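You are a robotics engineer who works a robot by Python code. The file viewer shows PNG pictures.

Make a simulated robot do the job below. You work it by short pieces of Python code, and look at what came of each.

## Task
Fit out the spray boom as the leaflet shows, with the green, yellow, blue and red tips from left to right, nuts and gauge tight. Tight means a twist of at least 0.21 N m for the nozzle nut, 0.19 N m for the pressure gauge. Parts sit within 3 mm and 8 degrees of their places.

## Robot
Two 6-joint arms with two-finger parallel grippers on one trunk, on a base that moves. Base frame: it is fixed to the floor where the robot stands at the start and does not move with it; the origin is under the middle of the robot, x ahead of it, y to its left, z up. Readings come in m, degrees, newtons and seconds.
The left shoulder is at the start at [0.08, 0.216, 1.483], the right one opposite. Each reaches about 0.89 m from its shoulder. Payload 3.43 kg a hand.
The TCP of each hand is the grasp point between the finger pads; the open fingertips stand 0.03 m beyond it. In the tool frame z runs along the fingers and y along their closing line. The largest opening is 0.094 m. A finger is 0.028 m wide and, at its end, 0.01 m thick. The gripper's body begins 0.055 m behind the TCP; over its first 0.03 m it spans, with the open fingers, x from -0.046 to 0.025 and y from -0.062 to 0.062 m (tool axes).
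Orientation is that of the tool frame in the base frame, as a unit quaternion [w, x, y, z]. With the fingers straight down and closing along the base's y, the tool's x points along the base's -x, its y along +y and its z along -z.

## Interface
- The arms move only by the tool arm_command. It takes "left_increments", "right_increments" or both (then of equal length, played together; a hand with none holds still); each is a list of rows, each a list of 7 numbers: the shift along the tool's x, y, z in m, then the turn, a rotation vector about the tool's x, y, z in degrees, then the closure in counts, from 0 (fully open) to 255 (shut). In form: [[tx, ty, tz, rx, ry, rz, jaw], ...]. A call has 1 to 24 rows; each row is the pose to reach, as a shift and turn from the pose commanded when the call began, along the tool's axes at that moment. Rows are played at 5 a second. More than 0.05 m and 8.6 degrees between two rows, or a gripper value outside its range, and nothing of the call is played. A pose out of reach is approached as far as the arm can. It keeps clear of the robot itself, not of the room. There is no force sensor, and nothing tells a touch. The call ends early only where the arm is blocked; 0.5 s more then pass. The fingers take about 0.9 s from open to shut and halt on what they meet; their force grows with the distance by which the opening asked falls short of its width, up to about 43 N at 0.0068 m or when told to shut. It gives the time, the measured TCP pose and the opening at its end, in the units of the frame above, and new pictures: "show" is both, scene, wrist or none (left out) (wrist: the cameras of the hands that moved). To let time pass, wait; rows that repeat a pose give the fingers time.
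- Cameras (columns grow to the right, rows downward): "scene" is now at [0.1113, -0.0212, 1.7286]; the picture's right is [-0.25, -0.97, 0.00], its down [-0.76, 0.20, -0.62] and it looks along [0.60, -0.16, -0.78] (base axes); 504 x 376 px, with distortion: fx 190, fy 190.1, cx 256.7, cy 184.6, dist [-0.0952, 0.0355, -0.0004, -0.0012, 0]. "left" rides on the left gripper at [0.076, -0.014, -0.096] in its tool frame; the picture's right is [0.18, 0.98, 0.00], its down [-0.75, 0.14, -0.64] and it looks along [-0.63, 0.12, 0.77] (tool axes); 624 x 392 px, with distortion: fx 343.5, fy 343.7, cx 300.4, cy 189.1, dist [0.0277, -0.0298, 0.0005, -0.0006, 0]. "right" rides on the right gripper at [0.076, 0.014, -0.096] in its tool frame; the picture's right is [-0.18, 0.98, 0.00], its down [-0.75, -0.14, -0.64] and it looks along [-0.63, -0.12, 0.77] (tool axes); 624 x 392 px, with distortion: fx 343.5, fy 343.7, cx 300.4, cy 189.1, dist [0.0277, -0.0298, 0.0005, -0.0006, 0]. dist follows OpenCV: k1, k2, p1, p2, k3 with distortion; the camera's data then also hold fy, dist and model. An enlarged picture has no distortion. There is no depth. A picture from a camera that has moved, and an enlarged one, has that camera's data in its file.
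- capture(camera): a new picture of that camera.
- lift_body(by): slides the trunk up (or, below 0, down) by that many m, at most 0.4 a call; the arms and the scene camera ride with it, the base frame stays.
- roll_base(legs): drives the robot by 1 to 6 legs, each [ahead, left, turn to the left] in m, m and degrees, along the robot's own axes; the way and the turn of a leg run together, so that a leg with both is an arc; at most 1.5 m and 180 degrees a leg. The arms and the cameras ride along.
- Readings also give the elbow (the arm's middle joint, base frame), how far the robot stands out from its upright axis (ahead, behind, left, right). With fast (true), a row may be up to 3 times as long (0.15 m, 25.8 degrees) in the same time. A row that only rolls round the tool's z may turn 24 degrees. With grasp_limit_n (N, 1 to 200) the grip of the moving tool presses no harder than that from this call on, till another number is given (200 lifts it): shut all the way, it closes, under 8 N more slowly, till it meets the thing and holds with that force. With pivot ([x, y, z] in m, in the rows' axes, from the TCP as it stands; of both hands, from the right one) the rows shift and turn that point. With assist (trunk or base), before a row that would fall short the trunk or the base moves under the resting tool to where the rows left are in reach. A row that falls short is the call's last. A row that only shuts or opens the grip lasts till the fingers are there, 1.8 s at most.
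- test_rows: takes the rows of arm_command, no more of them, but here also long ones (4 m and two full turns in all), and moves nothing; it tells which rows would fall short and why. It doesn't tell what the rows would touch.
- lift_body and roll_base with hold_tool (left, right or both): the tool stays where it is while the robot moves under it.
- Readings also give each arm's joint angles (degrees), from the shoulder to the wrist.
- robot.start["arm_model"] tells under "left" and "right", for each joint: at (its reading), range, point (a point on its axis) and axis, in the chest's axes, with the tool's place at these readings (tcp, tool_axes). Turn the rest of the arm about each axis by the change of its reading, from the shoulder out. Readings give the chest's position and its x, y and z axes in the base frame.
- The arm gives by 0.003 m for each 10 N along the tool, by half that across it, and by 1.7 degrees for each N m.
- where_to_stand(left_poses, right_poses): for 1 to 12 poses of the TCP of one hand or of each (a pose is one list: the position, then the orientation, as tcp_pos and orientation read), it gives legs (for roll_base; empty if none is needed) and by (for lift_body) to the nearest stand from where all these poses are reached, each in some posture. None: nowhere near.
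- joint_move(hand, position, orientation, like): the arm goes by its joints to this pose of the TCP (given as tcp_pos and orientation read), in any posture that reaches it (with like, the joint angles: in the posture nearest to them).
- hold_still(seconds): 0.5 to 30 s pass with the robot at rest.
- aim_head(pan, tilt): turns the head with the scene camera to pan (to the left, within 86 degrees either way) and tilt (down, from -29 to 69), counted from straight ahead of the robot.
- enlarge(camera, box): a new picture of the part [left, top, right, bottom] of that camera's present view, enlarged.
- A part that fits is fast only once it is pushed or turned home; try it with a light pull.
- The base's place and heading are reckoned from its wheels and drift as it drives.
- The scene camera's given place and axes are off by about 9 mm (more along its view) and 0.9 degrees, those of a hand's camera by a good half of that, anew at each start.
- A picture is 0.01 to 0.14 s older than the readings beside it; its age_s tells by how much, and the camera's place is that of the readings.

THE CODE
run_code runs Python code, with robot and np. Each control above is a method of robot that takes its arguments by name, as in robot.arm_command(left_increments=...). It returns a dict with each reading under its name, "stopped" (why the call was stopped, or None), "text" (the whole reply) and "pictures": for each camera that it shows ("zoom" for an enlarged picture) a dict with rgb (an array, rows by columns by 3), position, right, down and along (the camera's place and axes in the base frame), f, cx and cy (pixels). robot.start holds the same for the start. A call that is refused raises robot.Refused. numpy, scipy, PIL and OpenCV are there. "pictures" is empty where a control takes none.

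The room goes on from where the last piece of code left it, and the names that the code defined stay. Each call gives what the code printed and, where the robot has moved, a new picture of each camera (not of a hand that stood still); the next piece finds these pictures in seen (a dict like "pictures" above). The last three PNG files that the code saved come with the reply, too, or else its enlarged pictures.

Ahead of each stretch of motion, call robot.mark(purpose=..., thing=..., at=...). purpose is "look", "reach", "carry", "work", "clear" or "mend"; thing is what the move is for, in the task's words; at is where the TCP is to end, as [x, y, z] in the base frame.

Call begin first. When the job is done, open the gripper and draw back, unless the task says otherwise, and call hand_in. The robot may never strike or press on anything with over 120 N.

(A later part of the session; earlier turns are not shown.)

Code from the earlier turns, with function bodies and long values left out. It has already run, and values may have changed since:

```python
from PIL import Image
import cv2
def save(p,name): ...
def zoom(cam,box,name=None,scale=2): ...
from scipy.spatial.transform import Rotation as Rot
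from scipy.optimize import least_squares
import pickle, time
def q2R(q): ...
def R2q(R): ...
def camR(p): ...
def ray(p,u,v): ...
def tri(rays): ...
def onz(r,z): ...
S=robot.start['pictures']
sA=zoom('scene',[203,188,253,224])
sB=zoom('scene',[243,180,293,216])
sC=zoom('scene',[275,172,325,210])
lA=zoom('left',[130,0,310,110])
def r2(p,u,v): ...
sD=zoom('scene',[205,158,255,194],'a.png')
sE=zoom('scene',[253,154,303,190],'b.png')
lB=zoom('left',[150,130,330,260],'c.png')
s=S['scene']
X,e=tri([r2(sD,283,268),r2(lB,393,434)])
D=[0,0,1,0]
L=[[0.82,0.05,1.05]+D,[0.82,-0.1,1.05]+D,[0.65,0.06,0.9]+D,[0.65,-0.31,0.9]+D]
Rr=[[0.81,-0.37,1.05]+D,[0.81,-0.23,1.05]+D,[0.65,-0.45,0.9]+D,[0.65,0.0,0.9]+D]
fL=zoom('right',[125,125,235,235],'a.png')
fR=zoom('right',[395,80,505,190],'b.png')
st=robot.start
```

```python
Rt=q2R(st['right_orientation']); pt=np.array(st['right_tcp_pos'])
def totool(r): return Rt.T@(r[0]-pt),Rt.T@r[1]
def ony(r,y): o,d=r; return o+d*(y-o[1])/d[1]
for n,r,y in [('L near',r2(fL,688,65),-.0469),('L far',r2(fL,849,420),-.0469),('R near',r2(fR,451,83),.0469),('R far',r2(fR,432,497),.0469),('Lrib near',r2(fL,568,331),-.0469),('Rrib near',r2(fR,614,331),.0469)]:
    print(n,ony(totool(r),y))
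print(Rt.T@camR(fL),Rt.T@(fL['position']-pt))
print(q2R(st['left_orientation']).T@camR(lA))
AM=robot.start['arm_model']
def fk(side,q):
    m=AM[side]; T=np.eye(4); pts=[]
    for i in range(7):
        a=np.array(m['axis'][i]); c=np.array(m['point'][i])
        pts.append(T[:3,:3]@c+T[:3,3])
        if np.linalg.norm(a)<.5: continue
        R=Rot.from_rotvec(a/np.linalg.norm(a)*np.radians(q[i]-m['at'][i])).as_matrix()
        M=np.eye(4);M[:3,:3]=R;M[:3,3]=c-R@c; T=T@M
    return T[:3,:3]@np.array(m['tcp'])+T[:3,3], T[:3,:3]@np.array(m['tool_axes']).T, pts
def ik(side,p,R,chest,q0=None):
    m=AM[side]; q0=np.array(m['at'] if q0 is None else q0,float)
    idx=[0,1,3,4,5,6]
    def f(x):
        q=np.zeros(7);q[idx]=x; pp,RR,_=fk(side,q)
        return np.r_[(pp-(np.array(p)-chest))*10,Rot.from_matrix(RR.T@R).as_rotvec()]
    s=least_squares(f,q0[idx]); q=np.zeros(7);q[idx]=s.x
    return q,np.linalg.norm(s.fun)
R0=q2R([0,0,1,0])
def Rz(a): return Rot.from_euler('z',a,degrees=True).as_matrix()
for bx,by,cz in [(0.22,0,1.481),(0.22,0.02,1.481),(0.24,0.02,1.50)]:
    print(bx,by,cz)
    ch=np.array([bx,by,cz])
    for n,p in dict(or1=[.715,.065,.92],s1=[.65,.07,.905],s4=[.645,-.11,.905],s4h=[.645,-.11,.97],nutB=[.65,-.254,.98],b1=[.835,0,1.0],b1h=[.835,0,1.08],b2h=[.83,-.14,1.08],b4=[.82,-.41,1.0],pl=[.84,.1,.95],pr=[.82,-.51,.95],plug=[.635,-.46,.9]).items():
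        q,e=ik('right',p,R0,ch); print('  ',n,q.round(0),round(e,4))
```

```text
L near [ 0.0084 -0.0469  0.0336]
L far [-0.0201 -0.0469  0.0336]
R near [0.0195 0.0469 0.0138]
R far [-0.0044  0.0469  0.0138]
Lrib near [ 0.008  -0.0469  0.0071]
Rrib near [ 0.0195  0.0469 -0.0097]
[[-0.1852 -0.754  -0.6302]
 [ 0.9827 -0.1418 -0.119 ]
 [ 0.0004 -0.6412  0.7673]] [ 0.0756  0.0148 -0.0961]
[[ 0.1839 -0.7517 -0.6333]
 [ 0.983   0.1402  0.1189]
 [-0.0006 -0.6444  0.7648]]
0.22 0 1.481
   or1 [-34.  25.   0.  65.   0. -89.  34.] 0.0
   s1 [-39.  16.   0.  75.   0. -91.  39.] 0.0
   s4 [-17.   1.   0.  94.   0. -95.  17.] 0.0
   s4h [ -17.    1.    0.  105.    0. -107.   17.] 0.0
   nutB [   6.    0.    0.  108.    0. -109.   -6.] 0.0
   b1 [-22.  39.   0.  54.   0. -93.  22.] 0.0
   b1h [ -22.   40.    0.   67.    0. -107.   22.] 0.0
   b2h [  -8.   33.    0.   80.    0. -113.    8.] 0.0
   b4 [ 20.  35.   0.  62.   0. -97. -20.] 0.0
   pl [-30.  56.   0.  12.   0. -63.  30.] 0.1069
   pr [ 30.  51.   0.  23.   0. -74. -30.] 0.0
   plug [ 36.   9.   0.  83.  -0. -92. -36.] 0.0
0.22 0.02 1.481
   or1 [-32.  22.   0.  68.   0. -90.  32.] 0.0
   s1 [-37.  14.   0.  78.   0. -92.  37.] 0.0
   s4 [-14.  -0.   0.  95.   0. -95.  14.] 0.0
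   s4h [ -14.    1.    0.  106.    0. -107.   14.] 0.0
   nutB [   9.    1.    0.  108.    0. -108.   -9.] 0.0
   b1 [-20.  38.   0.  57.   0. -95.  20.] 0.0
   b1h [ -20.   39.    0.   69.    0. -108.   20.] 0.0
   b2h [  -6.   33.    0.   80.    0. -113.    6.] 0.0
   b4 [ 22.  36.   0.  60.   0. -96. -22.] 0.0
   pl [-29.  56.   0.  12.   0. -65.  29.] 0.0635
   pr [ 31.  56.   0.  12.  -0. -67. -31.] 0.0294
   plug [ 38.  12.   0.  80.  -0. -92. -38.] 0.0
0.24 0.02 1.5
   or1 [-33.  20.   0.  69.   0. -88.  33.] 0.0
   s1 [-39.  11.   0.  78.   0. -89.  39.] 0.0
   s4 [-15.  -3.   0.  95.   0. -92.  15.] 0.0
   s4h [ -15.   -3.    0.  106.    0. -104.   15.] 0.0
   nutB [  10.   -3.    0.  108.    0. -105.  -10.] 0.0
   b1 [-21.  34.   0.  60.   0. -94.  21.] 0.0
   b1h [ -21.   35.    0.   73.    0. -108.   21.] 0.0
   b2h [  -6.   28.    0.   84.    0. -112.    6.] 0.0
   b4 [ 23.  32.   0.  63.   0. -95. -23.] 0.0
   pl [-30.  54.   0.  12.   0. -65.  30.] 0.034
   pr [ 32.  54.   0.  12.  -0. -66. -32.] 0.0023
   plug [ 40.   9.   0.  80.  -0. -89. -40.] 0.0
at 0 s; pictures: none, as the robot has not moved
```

```python
from scipy.spatial.transform import Slerp
CMD={'left':[np.array(st['left_tcp_pos']),q2R(st['left_orientation']),0],'right':[np.array(st['right_tcp_pos']),q2R(st['right_orientation']),0]}
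LAST={'r':st}
def g2c(g): return float(np.clip(255*(1-g/0.094),0,255))
def rows_from(side,poses):
    p0,R0_,_=CMD[side]; rows=[]
    for p,R,j in poses:
        rows.append([float(x) for x in np.r_[R0_.T@(np.array(p)-p0),Rot.from_matrix(R0_.T@R).as_rotvec(degrees=True),j]])
    return rows
def play(side,poses,show='none',**kw):
    rows=rows_from(side,poses)
    r=robot.arm_command(**{side+'_increments':rows},show=show,**kw)
    CMD[side]=[np.array(poses[-1][0],float),poses[-1][1],poses[-1][2]]
    LAST['r']=r
    if r['stopped']: print('STOPPED',r['stopped'],r['text'])
    return r
def ease(n,e0=True,e1=True):
    t=np.arange(1,n+1)/n
    if e0 and e1: return 0.5*t+0.5*(0.5-0.5*np.cos(np.pi*t))
    if e0: return 0.5*t+0.5*(1-np.cos(np.pi*t/2))
    if e1: return 0.5*t+0.5*np.sin(np.pi*t/2)
    return t
def seg(side,p1,R1,j1,n):
    p0,Ra,j0=CMD[side]; sl=Slerp([0,1],Rot.from_matrix([Ra,R1]))
    return [(p0+(np.array(p1)-p0)*s,sl(min(s,1)).as_matrix(),j0+(j1-j0)*s) for s in ease(n)]
def rep(side='right',r=None):
    r=r or LAST['r']; p=np.array(r[side+'_tcp_pos']); R=q2R(r[side+'_orientation'])
    print('t',r['t'],'pos',p,'d(mm)',((p-CMD[side][0])*1000).round(1),'dR',Rot.from_matrix(R@CMD[side][1].T).as_rotvec(degrees=True).round(2),'gap',r[side+'_finger_gap'],'q',r[side+'_joint angles'],'chest',r['chest position'])
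# left park: camera axis towards -y, 11 deg down
RcL=q2R(st['left_orientation']).T@camR(lA)
al=np.array([0.03,-np.cos(np.radians(11)),-np.sin(np.radians(11))]);al/=np.linalg.norm(al)
dn=np.array([0,0,1.])-al*al[2];dn/=np.linalg.norm(dn); rt=np.cross(dn,al)
RL=np.array([rt,dn,al]).T@RcL.T
u,_,vt=np.linalg.svd(RL);RL=u@vt
pL=np.array([0.74,0.42,1.10])-RL@np.array([0.076,-0.014,-0.096])-np.array([0.22,0,0])
print(pL,RL,ik('left',pL,RL,np.array([0,0,1.481])))
ps=seg('left',pL,RL,0,17)
print(robot.test_rows(left_increments=rows_from('left',ps))['text'])
```

```text
[0.5234 0.2996 1.0738] [[ 0.1604  0.9869  0.0186]
 [ 0.7703 -0.1134 -0.6275]
 [-0.6172  0.115  -0.7784]] (array([  25.7862,   23.2052,    0.    ,   86.2141,   41.4402, -120.0436, -106.5837]), np.float64(6.15237987015137e-09))
left hand would fall short: row 14, 15, 16, 17 (row 14: joint 5 at its end (1 is at the shoulder); short by 0.008 m and 3.0 degrees; no clear posture reaches the last pose from here; it does with the base 0.0 m ahead and 0.1 to the left; it does with the tool turned by [9.0, -9.0, 8.0] degrees about the base axes; with assist the robot looks for a place from which the rows are in reach)
at 0 s; pictures: scene
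```

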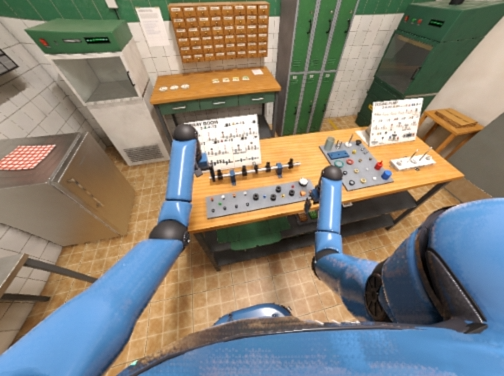

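```python
def parkpose(c,el,roll):
    al=np.array([0.03,-np.cos(np.radians(el)),-np.sin(np.radians(el))]);al/=np.linalg.norm(al)
    dn=np.array([0,0,1.])-al*al[2];dn/=np.linalg.norm(dn); dn=Rot.from_rotvec(al*np.radians(roll)).apply(dn); rt=np.cross(dn,al)
    RL=np.array([rt,dn,al]).T@RcL.T
    u,_,vt=np.linalg.svd(RL);RL=u@vt
    return np.array(c)-RL@np.array([0.076,-0.014,-0.096])-np.array([0.22,0,0]),RL
for c,el,roll in [([.74,.42,1.06],8,0),([.74,.42,1.07],9,10),([.74,.42,1.07],9,-10),([.75,.42,1.07],9,10)]:
    pL,RL=parkpose(c,el,roll); print(c,el,roll,pL,RL[:,2],ik('left',pL,RL,np.array([0,0,1.481]))[0].round(0))
```

```text
[0.74, 0.42, 1.06] 8 0 [0.5234 0.2984 1.0401] [ 0.0196 -0.6673 -0.7445] [  27.   23.    0.   80.   42. -116. -111.]
[0.74, 0.42, 1.07] 9 10 [0.5239 0.2988 1.048 ] [ 0.1312 -0.6524 -0.7465] [  27.   19.    0.   86.   44. -112. -117.]
[0.74, 0.42, 1.07] 9 -10 [0.5229 0.2988 1.0481] [-0.0925 -0.6592 -0.7462] [  25.   26.    0.   76.   40. -121. -103.]
[0.75, 0.42, 1.07] 9 10 [0.5339 0.2988 1.048 ] [ 0.1312 -0.6524 -0.7465] [  27.   21.    0.   84.   43. -111. -117.]
at 0 s; pictures: none, as the robot has not moved
```

```python
pL,RL=parkpose([.75,.42,1.07],9,10)
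ps=seg('left',pL,RL,0,17)
t=robot.test_rows(left_increments=rows_from('left',ps))['text'];print(t)
if 'short' not in t:
    robot.mark(purpose='clear',thing='spray boom and leaflet',at=[float(x) for x in pL])
    r=play('left',ps);rep('left')
    robot.mark(purpose='reach',thing='spray boom parts',at=[0.707,-0.412,0.999])
    r=robot.roll_base(legs=[[0.22,0,0]]);LAST['r']=r;print(r['text'])
```

```text
every row is in reach
t 3.9 pos [0.5345 0.2994 1.0485] d(mm) [0.6 0.6 0.5] dR [-0.01 -0.46  0.12] gap 0.0937 q [27.1, 20.5, 0.0, 84.3, 43.6, -111.0, -117.2] chest [0.0002, -0.0005, 1.4812]
t: 6.8
left_tcp_pos: [0.7533, 0.2996, 1.0497]
left_orientation: [0.32, 0.737, 0.575, -0.157]
left_finger_gap: 0.0937
left_joint angles: [27.0, 20.5, 0.0, 84.4, 43.5, -111.0, -117.0]
left_elbow: [0.4444, 0.2893, 1.1564]
right_tcp_pos: [0.7079, -0.4111, 0.9999]
right_orientation: [0.0, -0.001, 1.0, 0.0]
right_finger_gap: 0.0938
right_joint angles: [25.7, 16.4, 0.0, 91.0, 0.0, -107.4, -25.7]
right_elbow: [0.4281, -0.2761, 1.1471]
trunk travel left (down, up): [-0.814, 0.026]
robot x, y, heading: [0.2244, 0.0018, 0.2]
stands out: [0.596, 0.369, 0.493, 0.474]
chest position: [0.2193, -0.0014, 1.483]
chest axes: [[1.0, 0.0015, 0.0009], [-0.0015, 1.0, 0.0], [-0.0009, 0.0, 1.0]]
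head pan, tilt: [-14.6, 51.5]
at 7 s; pictures: scene, right, left
```

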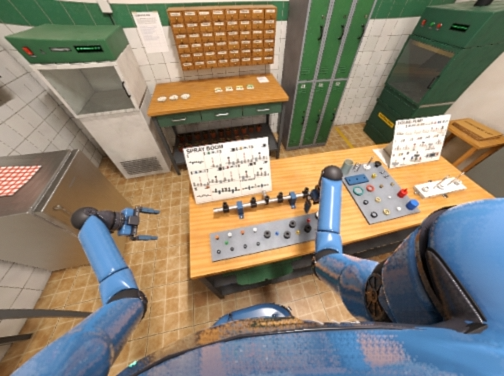

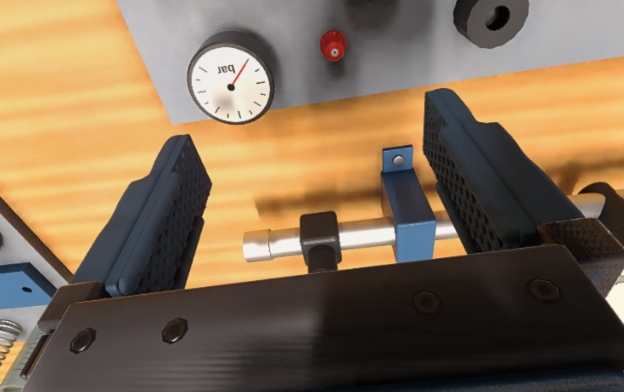

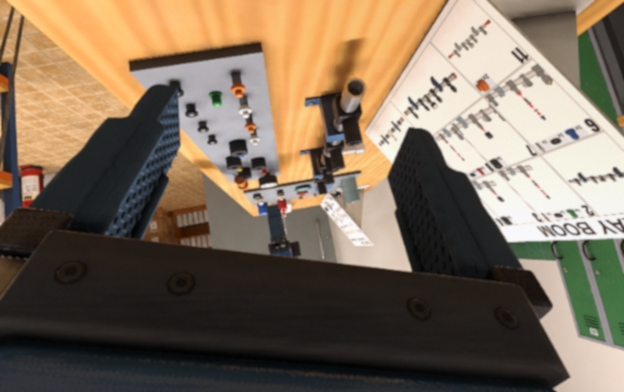

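```python
r=LAST['r']
for sd in ('left','right'):
    CMD[sd]=[np.array(r[sd+'_tcp_pos']),q2R(r[sd+'_orientation']),0]
p=zoom('scene',[183,140,233,178],'a.png')
p=zoom('scene',[187,168,237,206],'b.png')
p=zoom('scene',[223,138,277,190],'c.png')
```

```text
at 7 s; pictures: a.png, b.png, c.png
```

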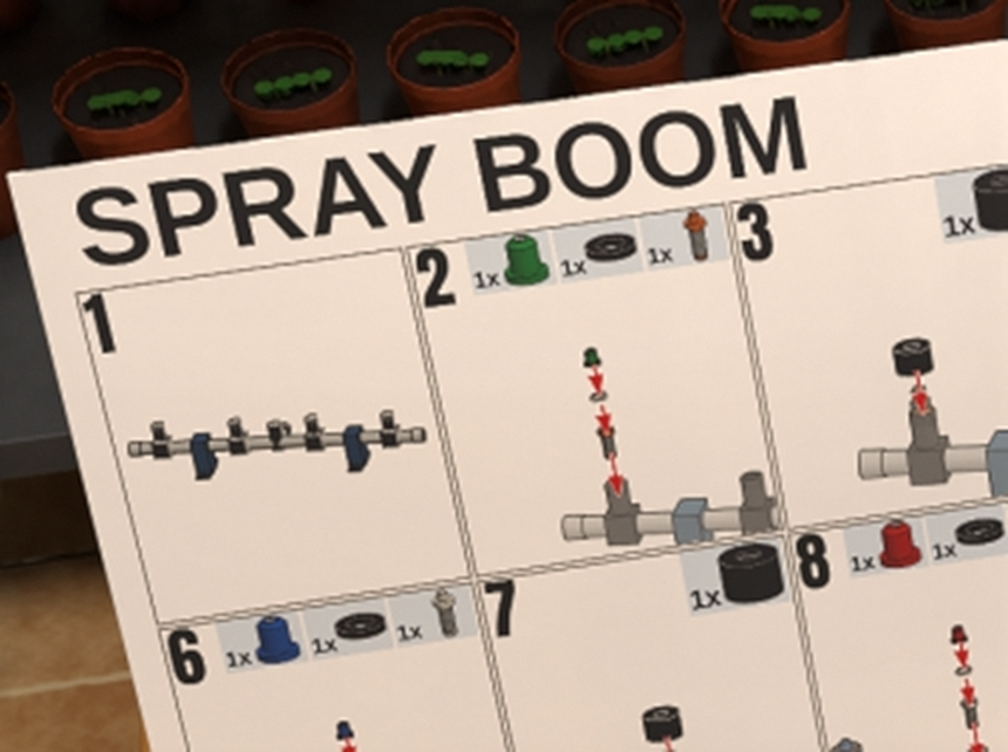

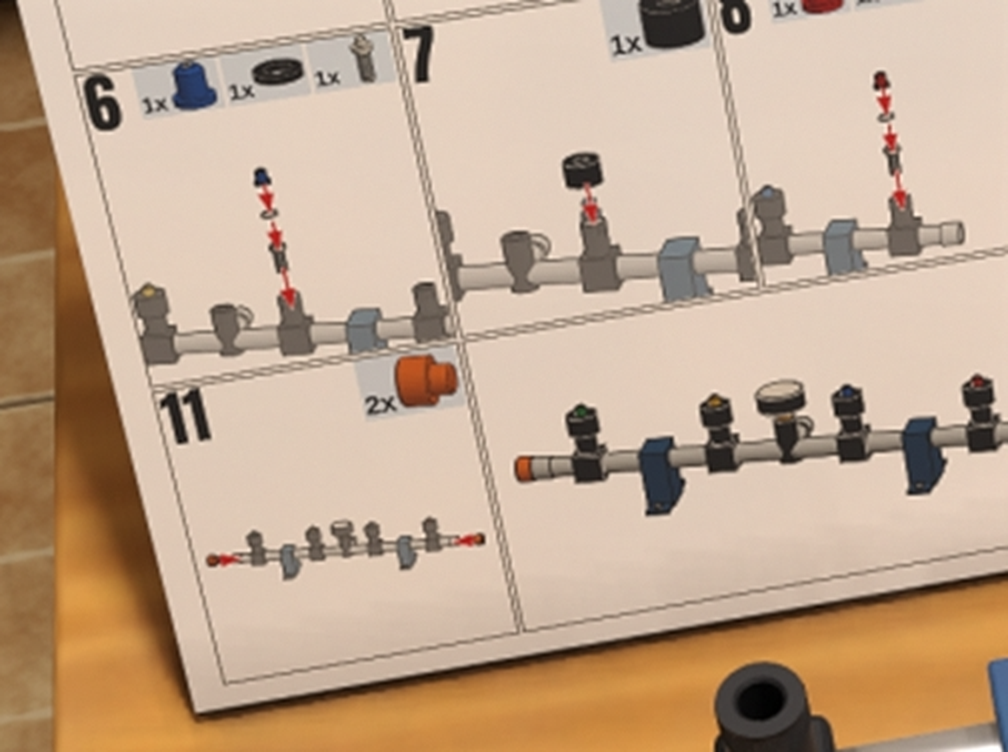

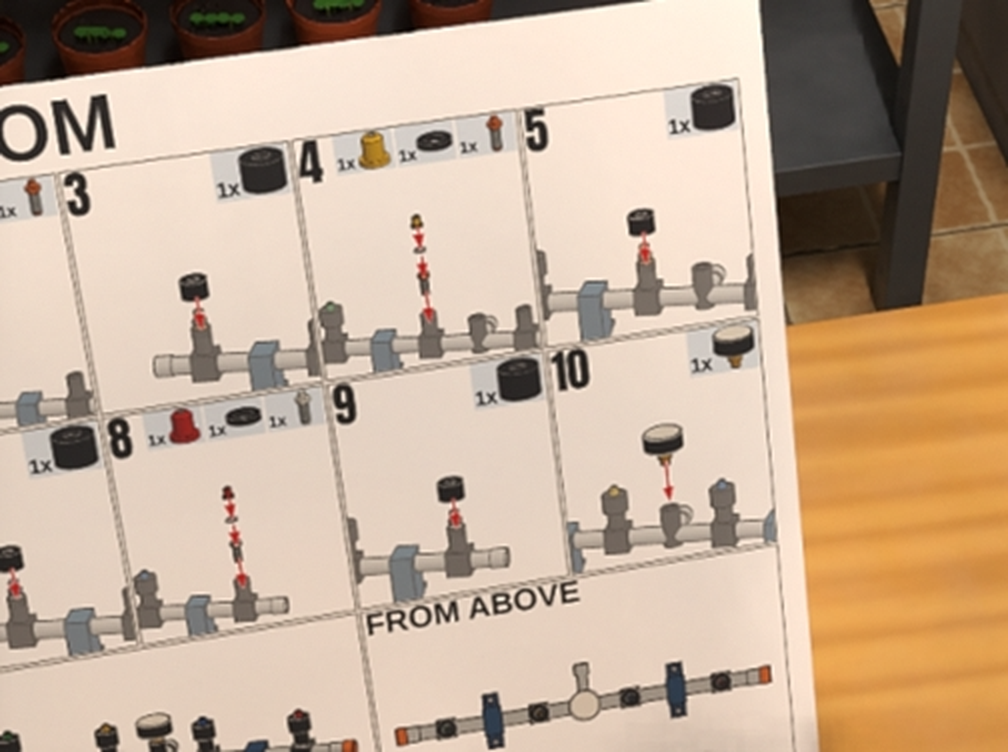

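```python
from scipy.ndimage import map_coordinates, gaussian_filter
CAL={'right':np.zeros(6),'left':np.zeros(6),'scene':np.zeros(6)}   # rotvec(rad, cam axes), shift (m, cam axes)
SIZE={'right':(624,392),'left':(624,392),'scene':(504,376)}
def orth(R):
    u,_,vt=np.linalg.svd(R);return u@vt
def mosaic(cam,box,z):
    """undistorted picture of box at zoom ~z, stitched from enlargements"""
    W,H=SIZE[cam]; tw,th=W/z,H/z; l,t,r_,b=box
    nx=max(1,int(np.ceil((r_-l-tw)/(tw*0.86)))+1); ny=max(1,int(np.ceil((b-t-th)/(th*0.84)))+1)
    xs=np.linspace(l,r_-tw,nx) if nx>1 else [(l+r_-tw)/2]; ys=np.linspace(t,b-th,ny) if ny>1 else [(t+b-th)/2]
    tiles=[]
    for y in ys:
        for x in xs:
            x=float(np.clip(x,0,W-tw));y=float(np.clip(y,0,H-th))
            tiles.append(robot.enlarge(camera=cam,box=[int(round(x)),int(round(y)),int(round(x+tw)),int(round(y+th))])['pictures']['zoom'])
    f=float(np.median([p['f'] for p in tiles]))
    x0=min(-p['cx']/p['f'] for p in tiles);x1=max((p['rgb'].shape[1]-1-p['cx'])/p['f'] for p in tiles)
    y0=min(-p['cy']/p['f'] for p in tiles);y1=max((p['rgb'].shape[0]-1-p['cy'])/p['f'] for p in tiles)
    w=int((x1-x0)*f)+1;h=int((y1-y0)*f)+1;cx=-x0*f;cy=-y0*f
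    acc=np.zeros((h,w,3),np.float32);ws=np.zeros((h,w),np.float32)
    for p in tiles:
        s=f/p['f'];M=np.array([[s,0,cx-s*p['cx']],[0,s,cy-s*p['cy']]])
        hh,ww=p['rgb'].shape[:2]
        wt=np.outer(np.minimum(np.arange(hh),np.arange(hh)[::-1]),np.minimum(np.arange(ww),np.arange(ww)[::-1])).astype(np.float32)**2+1e-3
        wt=cv2.warpAffine(wt,M,(w,h)); acc+=cv2.warpAffine(p['rgb'].astype(np.float32),M,(w,h),flags=cv2.INTER_CUBIC,borderMode=cv2.BORDER_REPLICATE)*wt[...,None];ws+=wt
    img=np.clip(acc/np.maximum(ws,1e-6)[...,None],0,255).astype(np.uint8)
    p=tiles[0]
    return dict(rgb=img,f=f,cx=cx,cy=cy,cam=cam,position=np.array(p['position']),R=orth(camR(p)),read=LAST['r'],dev=np.zeros(6))
def pose(v):
    c=CAL[v['cam']]+v['dev']
    return v['position']+v['R']@c[3:], v['R']@Rot.from_rotvec(c[:3]).as_matrix()
def proj(v,X):
    o,R=pose(v); Y=(np.asarray(X,float)-o)@R
    return np.stack([v['cx']+v['f']*Y[...,0]/Y[...,2],v['cy']+v['f']*Y[...,1]/Y[...,2]],-1)
def vray(v,u,w):
    o,R=pose(v); d=R@np.array([(u-v['cx'])/v['f'],(w-v['cy'])/v['f'],1]); return o,d/np.linalg.norm(d)
def show(v,name,crop=None,s=1.0,gamma=1.0):
    im=v['rgb'] if isinstance(v,dict) else v
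    if crop is not None: im=im[max(0,crop[1]):crop[3],max(0,crop[0]):crop[2]]
    if gamma!=1: im=(255*(im/255.)**gamma).astype(np.uint8)
    im=Image.fromarray(im)
    if s!=1: im=im.resize((int(im.width*s),int(im.height*s)),Image.LANCZOS)
    im.save(name)
t0=time.time()
V={}
V['S0']=mosaic('scene',[205,188,322,262],6)
print(time.time()-t0)
V['L0']=mosaic('left',[125,35,385,215],4)
V['R0']=mosaic('right',[100,0,545,275],3)
print(time.time()-t0,[(k,v['rgb'].shape) for k,v in V.items()])
show(V['S0'],'a.png');show(V['L0'],'b.png');show(V['R0'],'c.png')
```

```text
2.3211796283721924
9.652059078216553 [('S0', (442, 704, 3)), ('L0', (711, 1035, 3)), ('R0', (815, 1326, 3))]
at 7 s; pictures: a.png, b.png, c.png
```

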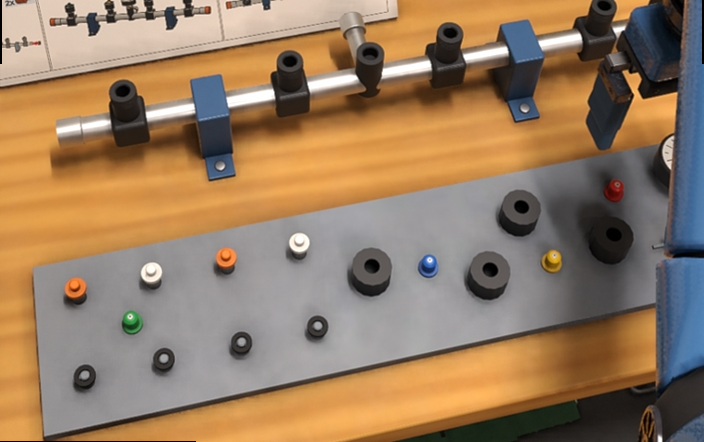

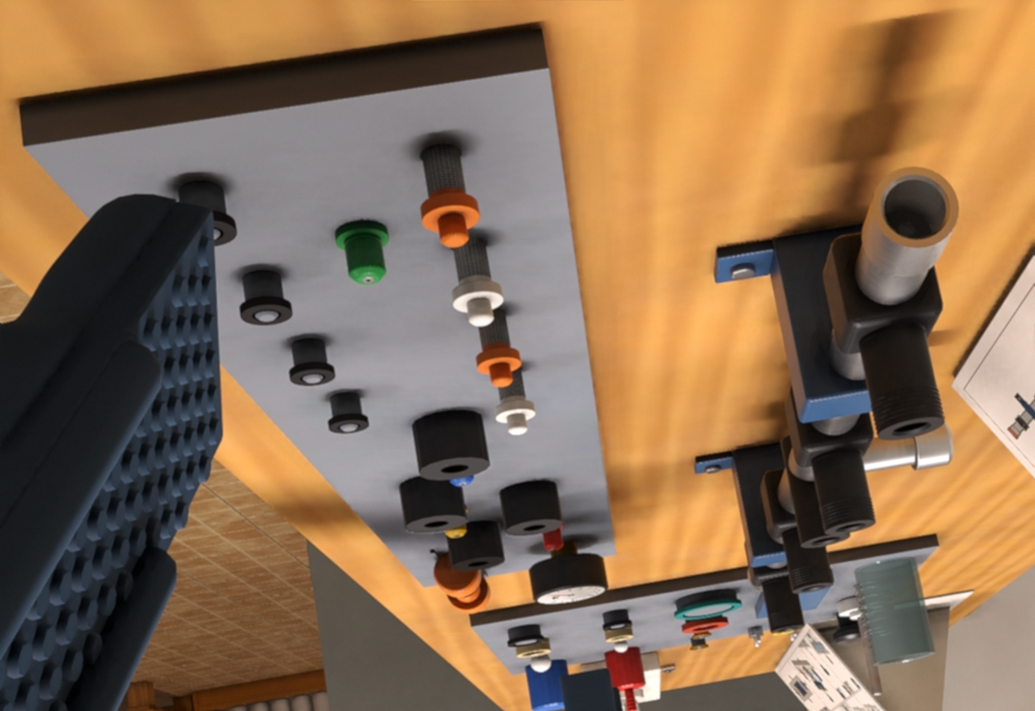

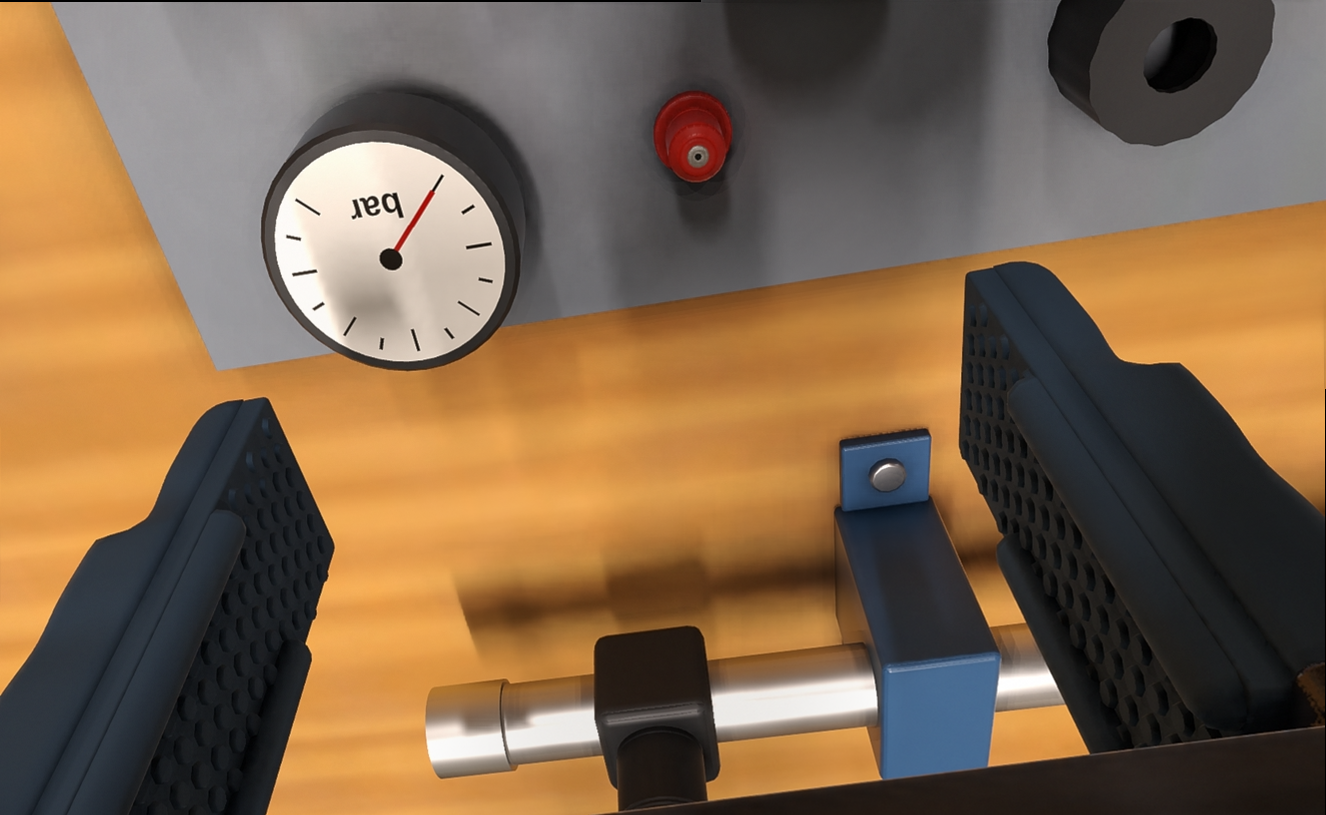

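```python
robot.mark(purpose='reach',thing='orange strainer',at=[0.715,0.065,0.965])
r=play('right',seg('right',[0.675,-0.26,0.988],R0,g2c(0.07),6));rep()
V['R1']=mosaic('right',[0,0,624,275],3)
r=play('right',seg('right',[0.675,-0.07,0.985],R0,g2c(0.05),7));rep()
V['R2']=mosaic('right',[0,0,624,275],3)
V['S2']=mosaic('scene',[270,185,335,240],6)
show(V['R1'],'a.png',s=0.75);show(V['R2'],'b.png',s=0.75);show(V['S2'],'c.png',s=2)
print(V['R1']['rgb'].shape,V['R2']['rgb'].shape)
```

```text
t 8.5 pos [ 0.6762 -0.2602  0.988 ] d(mm) [ 1.2 -0.2  0. ] dR [-0.34  0.    0.  ] gap 0.0702 q [6.6, 4.4, 0.0, 104.7, -0.2, -109.1, -6.6] chest [0.2219, -0.0009, 1.4838]
t 10.7 pos [ 0.6766 -0.0705  0.9855] d(mm) [ 1.6 -0.5  0.5] dR [ 0.    0.34 -0.11] gap 0.0552 q [-21.2, 8.3, 0.0, 99.3, 0.0, -107.8, 21.4] chest [0.2216, -0.0006, 1.4838]
(824, 1878, 3) (824, 1878, 3)
at 11 s; pictures: scene, right, a.png, b.png, c.png
```

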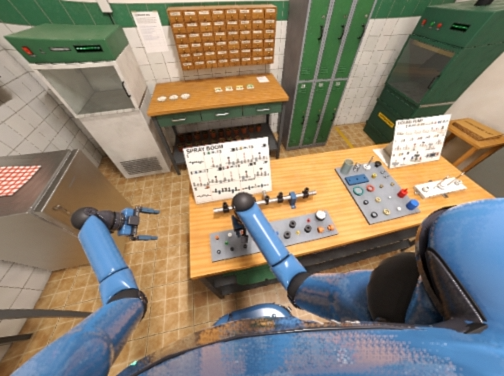

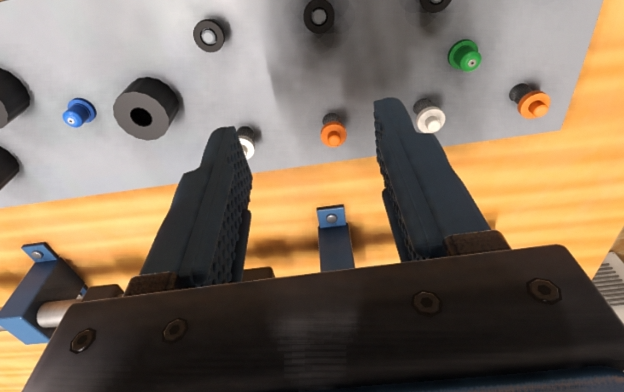

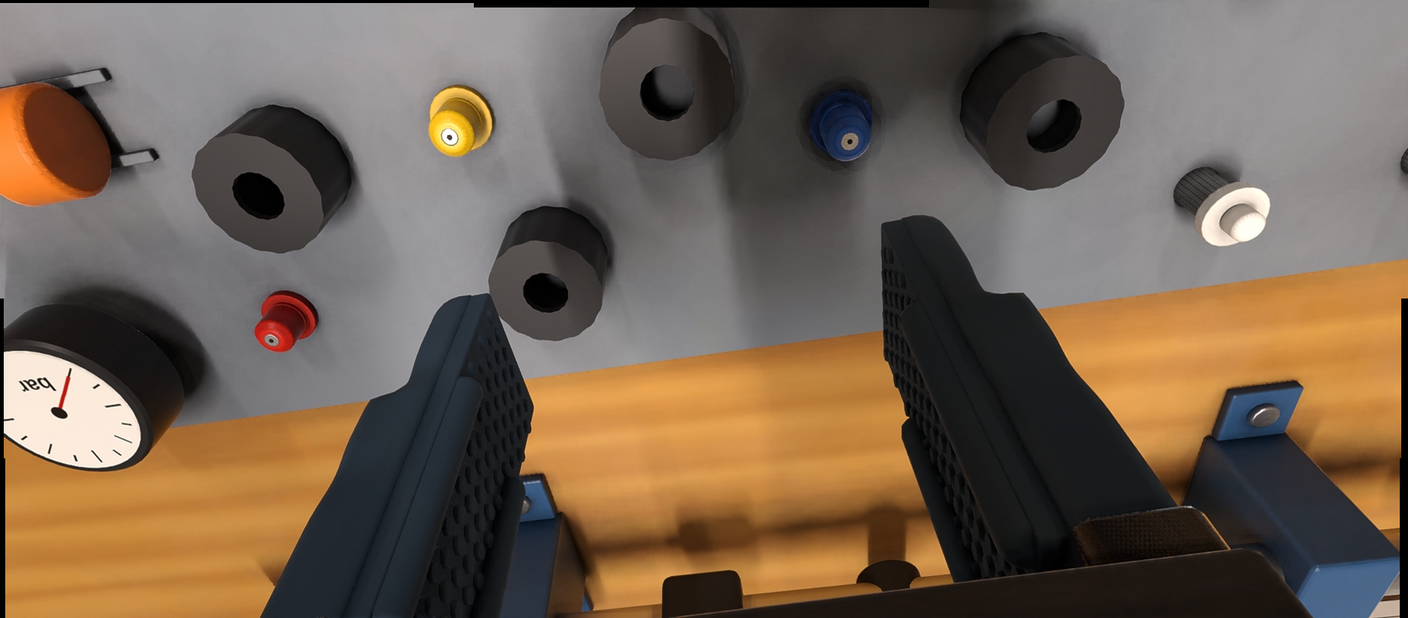

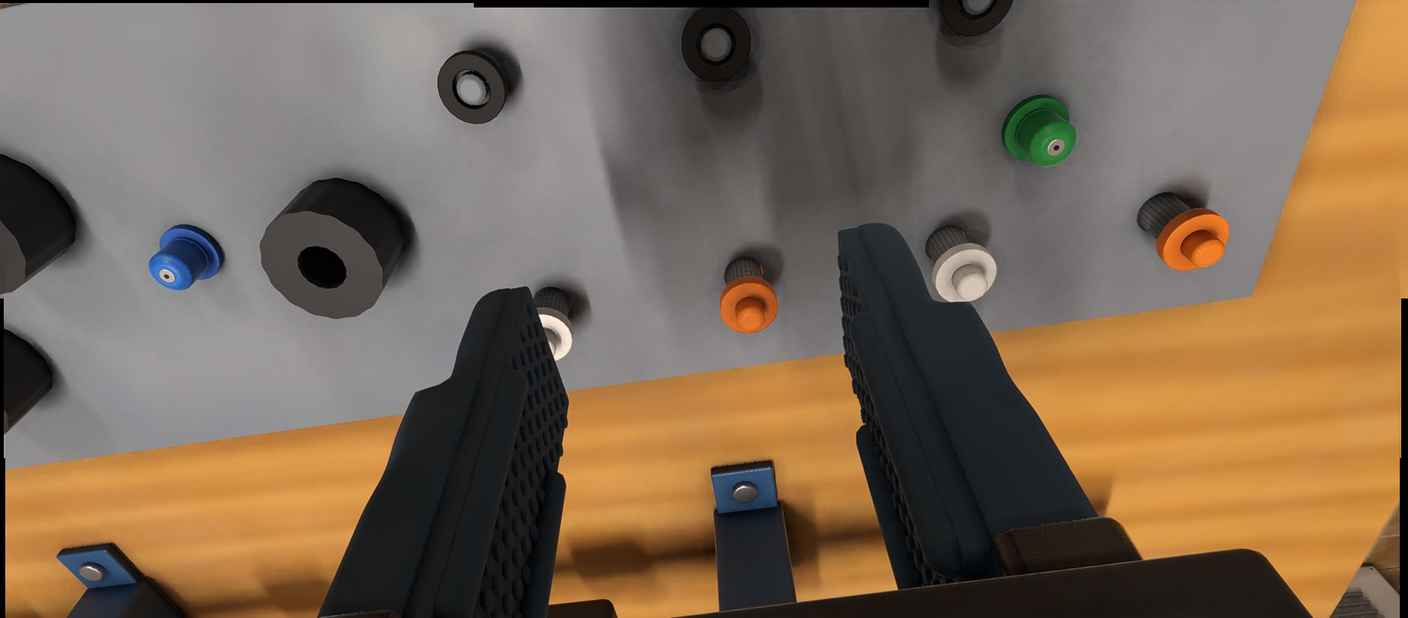

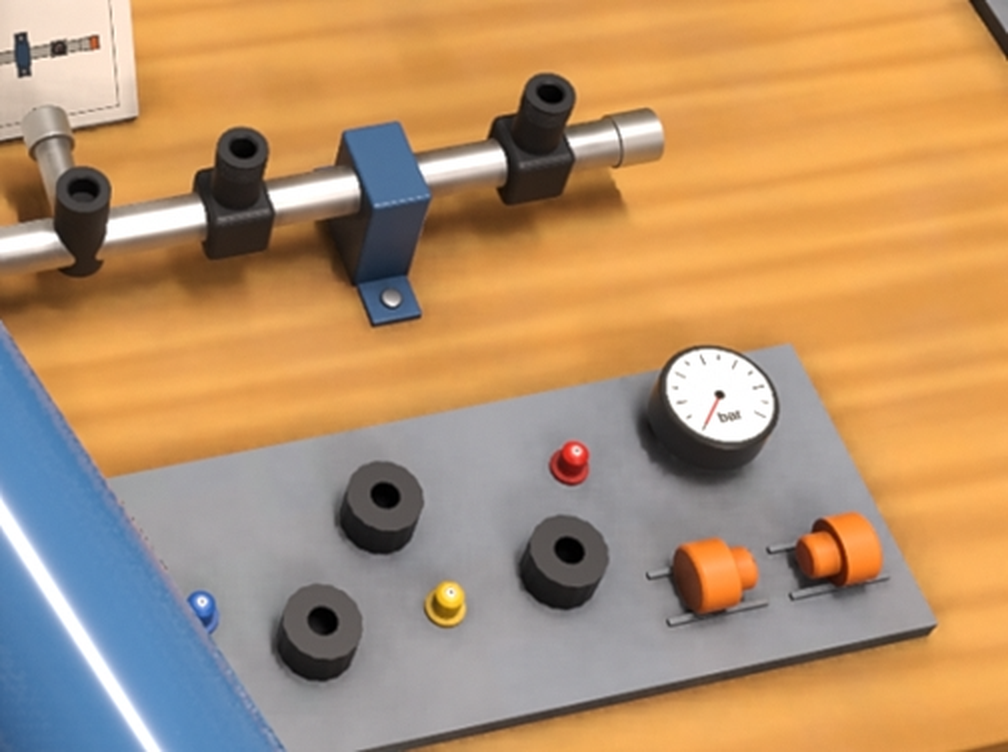

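```python
OBS={}  # (view,name)->(u,v,sigma_px)
def add(vn,d,s=1.0,off=(0,0),sig=1.0):
    for k,(u,w) in d.items(): OBS[(vn,k)]=((u+.5)/s-.5+off[0],(w+.5)/s-.5+off[1],sig)
add('S0',dict(b1=(123,91),b2=(289,60),g=(370,52),b3=(449,32),or1=(75,286),wh1=(150,270),or2=(225,255),wh2=(298,240),green=(131,316),s1=(84,375),s2=(163,359),s3=(241,342),s4=(317,326),nutA=(371,266),nutB=(489,269),nutC=(521,207),nutD=(613,235),blue=(429,260),yellow=(553,256),red=(617,184),sc1=(220,166),sc2=(524,108),cFL=(33,268)))
add('L0',dict(or1=(454,241),wh1=(481,321),or2=(501,383),wh2=(518,431),green=(368,279),s2=(266,316),s3=(312,378),s4=(349,428),nutA=(454,468),nutB=(436,523),nutC=(533,526),nutD=(477,566),b1=(911,427),b2=(848,526),sc1=(742,271),sc2=(712,469),cFL=(549,69),cNL=(23,146),cFR=(613,554),gauge=(571,594)),sig=1.5)
add('R0',dict(gauge=(391,259),red=(698,156),nutC=(1180,55),sc2=(887,476),cFR=(216,371)))
add('R1',dict(gauge=(59.5,412),red=(271,340.5),yellow=(450,137),blue=(850,141.5),nutD=(258.5,195.5),nutC=(545.5,292),nutB=(667,92),nutA=(1054,125.5),wh2=(1247,225),sc1=(1265,416)),s=.75,sig=1.3)
add('R2',dict(blue=(166.5,276),nutA=(322,266.5),s4=(472,89),s3=(716,45),green=(1056.5,147.5),or2=(750,318),wh1=(970,287),or1=(1208,252),sc1=(745,493),sc2=(91,572),cFL=(1252,296)),s=.75,sig=1.3)
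add('S2',dict(g=(83,187),b3=(242,148),b4=(550,93),sc2=(392,297),nutC=(385,494),nutB=(323,620),nutD=(569,549),yellow=(451,594),red=(576,452),gauge=(719,394),cFR=(792,344),cNR=(937,624),blue=(203,602)),s=2,sig=.7)
# nominal mount of right camera in tool frame
def mount(v,side='right'):
    r=v['read'];Rt=q2R(r[side+'_orientation']);return Rt.T@(v['position']-np.array(r[side+'_tcp_pos'])),Rt.T@v['R']
for k in ('R0','R1','R2'): print(k,*mount(V[k]))
for k in ('S0','S2'): print(V[k]['position'],V[k]['R'].ravel())
for k in ('R0','R1','R2'):
    v=V[k]; 
    ims=[]
fig=[]
def crops(vn,pts,h=45,s=4,gamma=0.55):
    out=[]
    for u,w in pts:
        im=V[vn]['rgb'][int(w)-h:int(w)+h,int(u)-h:int(u)+h]
        im=(255*(im/255.)**gamma).astype(np.uint8)
        out.append(cv2.resize(im,None,fx=s,fy=s,interpolation=cv2.INTER_CUBIC))
    return np.hstack(out)
FP={'R0':[(266,398),(334,545),(965,272),(960,449)],'R1':[(652,392),(711,543),(1176,297),(1179,476)],'R2':[(703,383),(757,533),(1117,308),(1120,477)]}
Image.fromarray(np.vstack([crops(k,FP[k],h=35) for k in FP])).save('a.png')
print(robot.capture(camera='right')['text'])
```

```text
R0 [ 0.077   0.0135 -0.0961] [[-0.1842 -0.7533 -0.6313]
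 [ 0.9829 -0.1422 -0.1171]
 [-0.0016 -0.6421  0.7666]]
R1 [ 0.0761  0.0143 -0.0955] [[-0.1835 -0.7531 -0.6318]
 [ 0.983  -0.1418 -0.1165]
 [-0.0018 -0.6425  0.7663]]
R2 [ 0.0769  0.0149 -0.0948] [[-0.1835 -0.7514 -0.6338]
 [ 0.983  -0.1404 -0.1181]
 [-0.0002 -0.6447  0.7644]]
[ 0.3302 -0.0215  1.7288] [-0.2503 -0.7571  0.6035 -0.9682  0.1959 -0.1558 -0.0003 -0.6233 -0.782 ]
[ 0.3322 -0.0213  1.7286] [-0.2503 -0.7579  0.6025 -0.9682  0.1958 -0.1559  0.0002 -0.6223 -0.7828]
taken
at 11 s; pictures: a.png
```

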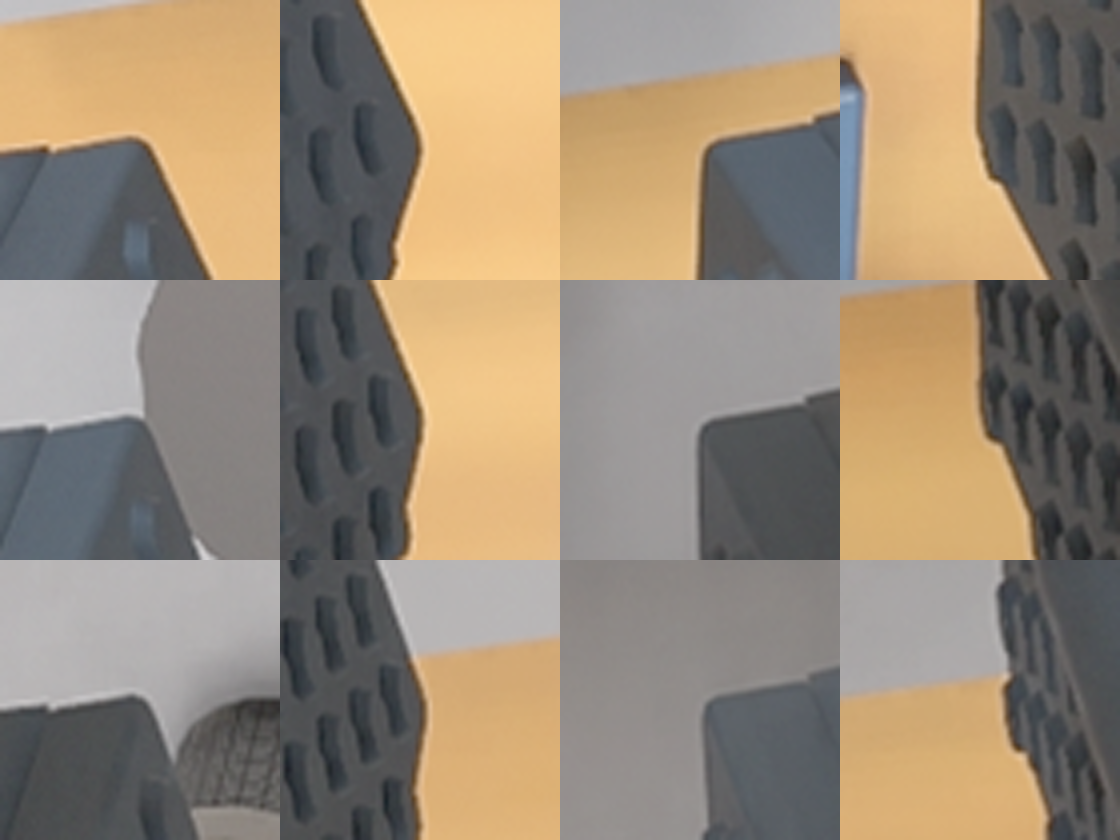

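```python
az=np.arctan2(0.184,0.983);c50,s50=np.cos(np.radians(50)),np.sin(np.radians(50))
MR=np.array([[-np.sin(az),np.cos(az),0],[-s50*np.cos(az),-s50*np.sin(az),-c50],[-c50*np.cos(az),-c50*np.sin(az),s50]]).T
Mt=np.array([0.0763,0.0143,-0.096])
def toolpose(v):
    """tool pose of a right-camera view (with the view's fitted deviation)"""
    o,R=pose(v); Rm=MR@Rot.from_rotvec(CAL['right'][:3]).as_matrix(); tm=Mt+MR@CAL['right'][3:]
    Rt=R@Rm.T; return o-Rt@tm,Rt
def projtool(v,Xt,c=None):
    c=CAL['right'] if c is None else c
    Y=(np.asarray(Xt,float)-(Mt+MR@c[3:]))@(MR@Rot.from_rotvec(c[:3]).as_matrix())
    return np.stack([v['cx']+v['f']*Y[...,0]/Y[...,2],v['cy']+v['f']*Y[...,1]/Y[...,2]],-1)
FOBS=[]  # view,gap,side,kind,u,v
loc={'R0':[(142,137),(144,145),(142,144),(138,131)],'R1':[(141,135),(146,143),(139,145),None],'R2':[(142,134),(148,146),(142,139),None]}
seam={'R0':[(49,148),(813-560,121)],'R1':[(46,147),(805-560,117)],'R2':[(48,147),(808-560,115)]}
gaps={'R0':.0938,'R1':.0700,'R2':.0500}
for k in FP:
    for i,(sd,kind) in enumerate([(-1,'near'),(-1,'far'),(1,'near'),(1,'far')]):
        if loc[k][i] is None: continue
        FOBS.append((k,gaps[k],sd,kind,FP[k][i][0]+(loc[k][i][0]-141.5)/4,FP[k][i][1]+(loc[k][i][1]-141.5)/4))
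    for j,(sd,i) in enumerate([(-1,0),(1,2)]):
        FOBS.append((k,gaps[k],sd,'seam',FP[k][i][0]+(seam[k][j][0]-141.5)/4,FP[k][i][1]+(seam[k][j][1]-141.5)/4))
P={}
FG=np.array([0.014,0.0,0.03,0.014,0.003,0.03])
EXTRA=[]
def fingerpt(gap,sd,kind,F):
    if kind=='seam': return [F[3],sd*(gap/2+F[4]),F[5]]
    return [F[0] if kind=='near' else -F[0],sd*(gap/2+F[1]),F[2]]
def BA(verbose=True,sp=0.0005,sr=0.08):
    global FG
    names=sorted({k for _,k in OBS}); views=sorted({v for v,_ in OBS})
    names=[n for n in names if sum((v,n) in OBS for v in views)>=2 or n in P]
    for n in names:
        if n not in P: P[n]=tri([vray(V[v],*OBS[(v,n)][:2]) for v in views if (v,n) in OBS])[0]
    cams=['right','left','scene']
    x0=np.r_[np.concatenate([CAL[c] for c in cams]),FG,np.concatenate([V[v]['dev'] for v in views]),np.concatenate([P[n] for n in names])]
    P0={n:P[n].copy() for n in names}
    byv={v:[n for n in names if (v,n) in OBS] for v in views}
    ob={v:np.array([OBS[(v,n)] for n in byv[v]]) for v in views}
    def unpack(x):
        global FG
        for i,c in enumerate(cams): CAL[c]=x[6*i:6*i+6].copy()
        FG=x[18:24].copy(); o=24
        for v in views: V[v]['dev']=x[o:o+6].copy();o+=6
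        for n in names: P[n]=x[o:o+3].copy();o+=3
    def f(x):
        unpack(x);res=[]
        for v in views:
            if byv[v]: res.append(((proj(V[v],np.array([P[n] for n in byv[v]]))-ob[v][:,:2])/ob[v][:,2:]).ravel())
            res.append(V[v]['dev'][:3]/np.radians(sr));res.append(V[v]['dev'][3:]/sp)
        for k,gap,sd,kind,u,w in FOBS: res.append((projtool(V[k],fingerpt(gap,sd,kind,FG))-[u,w])/(2.0 if kind=='far' else 1.0))
        res.append([(FG[0]-.014)/.0005,FG[1]/.001,(FG[2]-.03)/.0003])
        for c,s in zip(cams,(.55,.55,1)): res.append(CAL[c][:3]/np.radians(.9*s));res.append(CAL[c][3:]/(.009*s))
        for n in names: res.append((P[n]-P0[n])/0.05)
        for e in EXTRA: res.append(np.atleast_1d(e()))
        return np.concatenate(res)
    s=least_squares(f,x0,x_scale=1e-3,loss='soft_l1',f_scale=2.0); unpack(s.x)
    C=np.linalg.inv(s.jac.T@s.jac); sd=np.sqrt(np.diag(C))
    if verbose:
        print('cost',s.cost,len(s.fun))
        for i,c in enumerate(cams): print(c,np.degrees(CAL[c][:3]).round(2),(CAL[c][3:]*1e3).round(1),'+-',np.degrees(sd[6*i:6*i+3]).round(2),(sd[6*i+3:6*i+6]*1e3).round(1))
        print('FG',FG*1e3)
        for v in views:
            e=proj(V[v],np.array([P[n] for n in byv[v]]))-ob[v][:,:2]
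            print(v,np.degrees(V[v]['dev'][:3]).round(2),(V[v]['dev'][3:]*1e3).round(1),'rms',np.sqrt((e**2).mean()).round(2),[(n,x.round(1)) for n,x in zip(byv[v],e) if np.abs(x).max()>3])
        o=24+6*len(views)
        if verbose>1:
            for i,n in enumerate(names): print(n,P[n].round(4),(sd[o+3*i:o+3*i+3]*1e3).round(1))
BA(2)
print([ (projtool(V[k],fingerpt(gap,sd,kind,FG))-[u,w]).round(1).tolist() for k,gap,sd,kind,u,w in FOBS])
for k in ('R0','R1','R2'):
    p_,R_=toolpose(V[k]);print(k,p_,V[k]['read']['right_tcp_pos'],Rot.from_matrix(R_@R0.T).as_rotvec(degrees=True))
```

```text
cost 110.86510710237773 317
right [ 0.58 -0.3   0.3 ] [ -2.8   1.9 -14. ] +- [0.33 0.18 0.08] [0.6 1.  1.4]
left [-0.28 -0.14  0.09] [-2.1 11.  -5. ] +- [0.23 0.15 0.34] [1.9 3.  2.6]
scene [ 0.07  0.06 -0.66] [  5.5   1.5 -10.3] +- [0.35 0.27 0.14] [4.5 5.3 3. ]
FG [14.9354  5.6858 30.0709 14.2775 10.0962 31.77  ]
L0 [-0.01 -0.    0.  ] [-0.   0.1 -0. ] rms 0.59 []
R0 [-0.04  0.    0.04] [0.1 0.4 0.1] rms 0.23 []
R1 [ 0.04 -0.    0.02] [ 0.  -0.3 -0.3] rms 0.31 []
R2 [ 0.01 -0.02 -0.02] [-0.1 -0.1  0.3] rms 0.19 []
S0 [ 0.01  0.01 -0.01] [ 0. -0. -0.] rms 0.56 []
S2 [-0.   -0.01  0.01] [-0.  0. -0.] rms 0.37 []
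b1 [ 0.8384 -0.0024  0.9679] [1.5 1.1 1.9]
b2 [ 0.8341 -0.1416  0.969 ] [1.4 1.1 1.8]
b3 [ 0.711  -0.2207  1.15  ] [26.4 13.4 39.8]
blue [ 0.6659 -0.2169  0.8998] [0.9 0.5 1.5]
cFL [0.7435 0.0955 0.8822] [1.3 1.2 1.8]
cFR [ 0.7264 -0.5138  0.8848] [1.3 1.2 2.2]
g [ 0.8556 -0.2199  0.926 ] [26.9  9.9 40.9]
gauge [ 0.6948 -0.4532  0.9181] [1.  0.8 1.8]
green [0.6769 0.0238 0.8986] [1.1 0.8 1.7]
nutA [ 0.6692 -0.1692  0.9056] [0.9 0.5 1.4]
nutB [ 0.644  -0.2595  0.9058] [0.9 0.5 1.6]
nutC [ 0.6897 -0.3034  0.906 ] [0.9 0.5 1.5]
nutD [ 0.6482 -0.3665  0.9078] [1.  0.8 1.8]
or1 [0.7083 0.0615 0.9087] [1.2 1.  1.7]
or2 [ 0.7049 -0.0582  0.9094] [1.1 0.6 1.6]
red [ 0.6927 -0.3917  0.9002] [1.  0.6 1.6]
s2 [0.6391 0.004  0.8959] [1.1 1.  1.8]
s3 [ 0.6377 -0.0563  0.896 ] [1.  0.6 1.7]
s4 [ 0.6359 -0.1161  0.8967] [0.9 0.6 1.7]
sc1 [ 0.8023 -0.0708  0.8775] [1.3 0.7 1.7]
sc2 [ 0.7944 -0.3512  0.8786] [1.1 0.7 1.7]
wh1 [0.7069 0.0013 0.9088] [1.1 0.8 1.7]
wh2 [ 0.7036 -0.1187  0.909 ] [1.  0.7 1.5]
yellow [ 0.6478 -0.3184  0.8922] [1.8 1.9 5.4]
[[0.3, -0.3], [-0.3, -0.8], [-0.6, 0.2], [-0.9, 0.7], [1.4, -0.3], [-0.2, -0.3], [-8.3, 1.4], [-7.9, -0.5], [7.8, -1.7], [-8.0, 1.4], [9.9, -1.1], [3.0, -0.4], [1.9, -0.0], [-4.1, 1.2], [2.0, -0.5], [-1.8, 0.8]]
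R0 [ 0.7077 -0.4117  1.0002] [0.7079, -0.4111, 0.9999] [ 0.1178 -0.0124  0.074 ]
R1 [ 0.6759 -0.2599  0.9874] [0.6762, -0.2602, 0.988] [-0.2174  0.0439  0.0128]
R2 [ 0.6763 -0.07    0.9842] [0.6766, -0.0705, 0.9855] [-0.0348  0.2158 -0.0818]
at 11 s; pictures: none, as the robot has not moved
```

```python
c=robot.capture(camera='right');print(c.keys())
# fit finger geometry with free gaps
def f(x):
    c=x[:6];F=x[6:12];G=dict(R0=.0938,R1=x[12],R2=x[13])
    res=[(projtool(V[k],fingerpt(G[k],sd,kind,F),c)-[u,w])/(2.0 if kind=='far' else 1.0) for k,gap,sd,kind,u,w in FOBS]
    res.append([(F[0]-.014)/.0005,F[1]/.001,(F[2]-.03)/.0003]);res.append(c[:3]/np.radians(.5));res.append(c[3:]/.005)
    return np.concatenate(res)
s=least_squares(f,np.r_[np.zeros(6),0.014,0.0,0.03,0.014,0.003,0.03,.07,.05],x_scale=1e-3)
print(s.cost,np.degrees(s.x[:3]),s.x[3:]*1e3,s.fun.round(1))
```

```text
dict_keys(['stopped', 'text', 'taken', 'pictures'])
2.406697406953383 [ 0.0966 -0.0405  0.4255] [-3.3218 -1.5772  1.3096 13.6082  0.626  29.9927 13.6791  4.086  30.2244 69.9485 55.0542] [ 0.1 -0.2  0.1 -0.1  0.4 -0.1 -0.3  0.4  0.2 -0.1 -0.1 -0.6 -0.2  0.1 -0.  -0.5 -0.3 -0.4 -0.2  0.  -0.   0.5  0.3  0.1 -0.   0.4  0.1  0.4 -0.2 -0.1  0.
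  0.3 -0.8  0.6 -0.   0.2 -0.1  0.9 -0.7 -0.3  0.3]
at 11 s; pictures: none, as the robot has not moved
```

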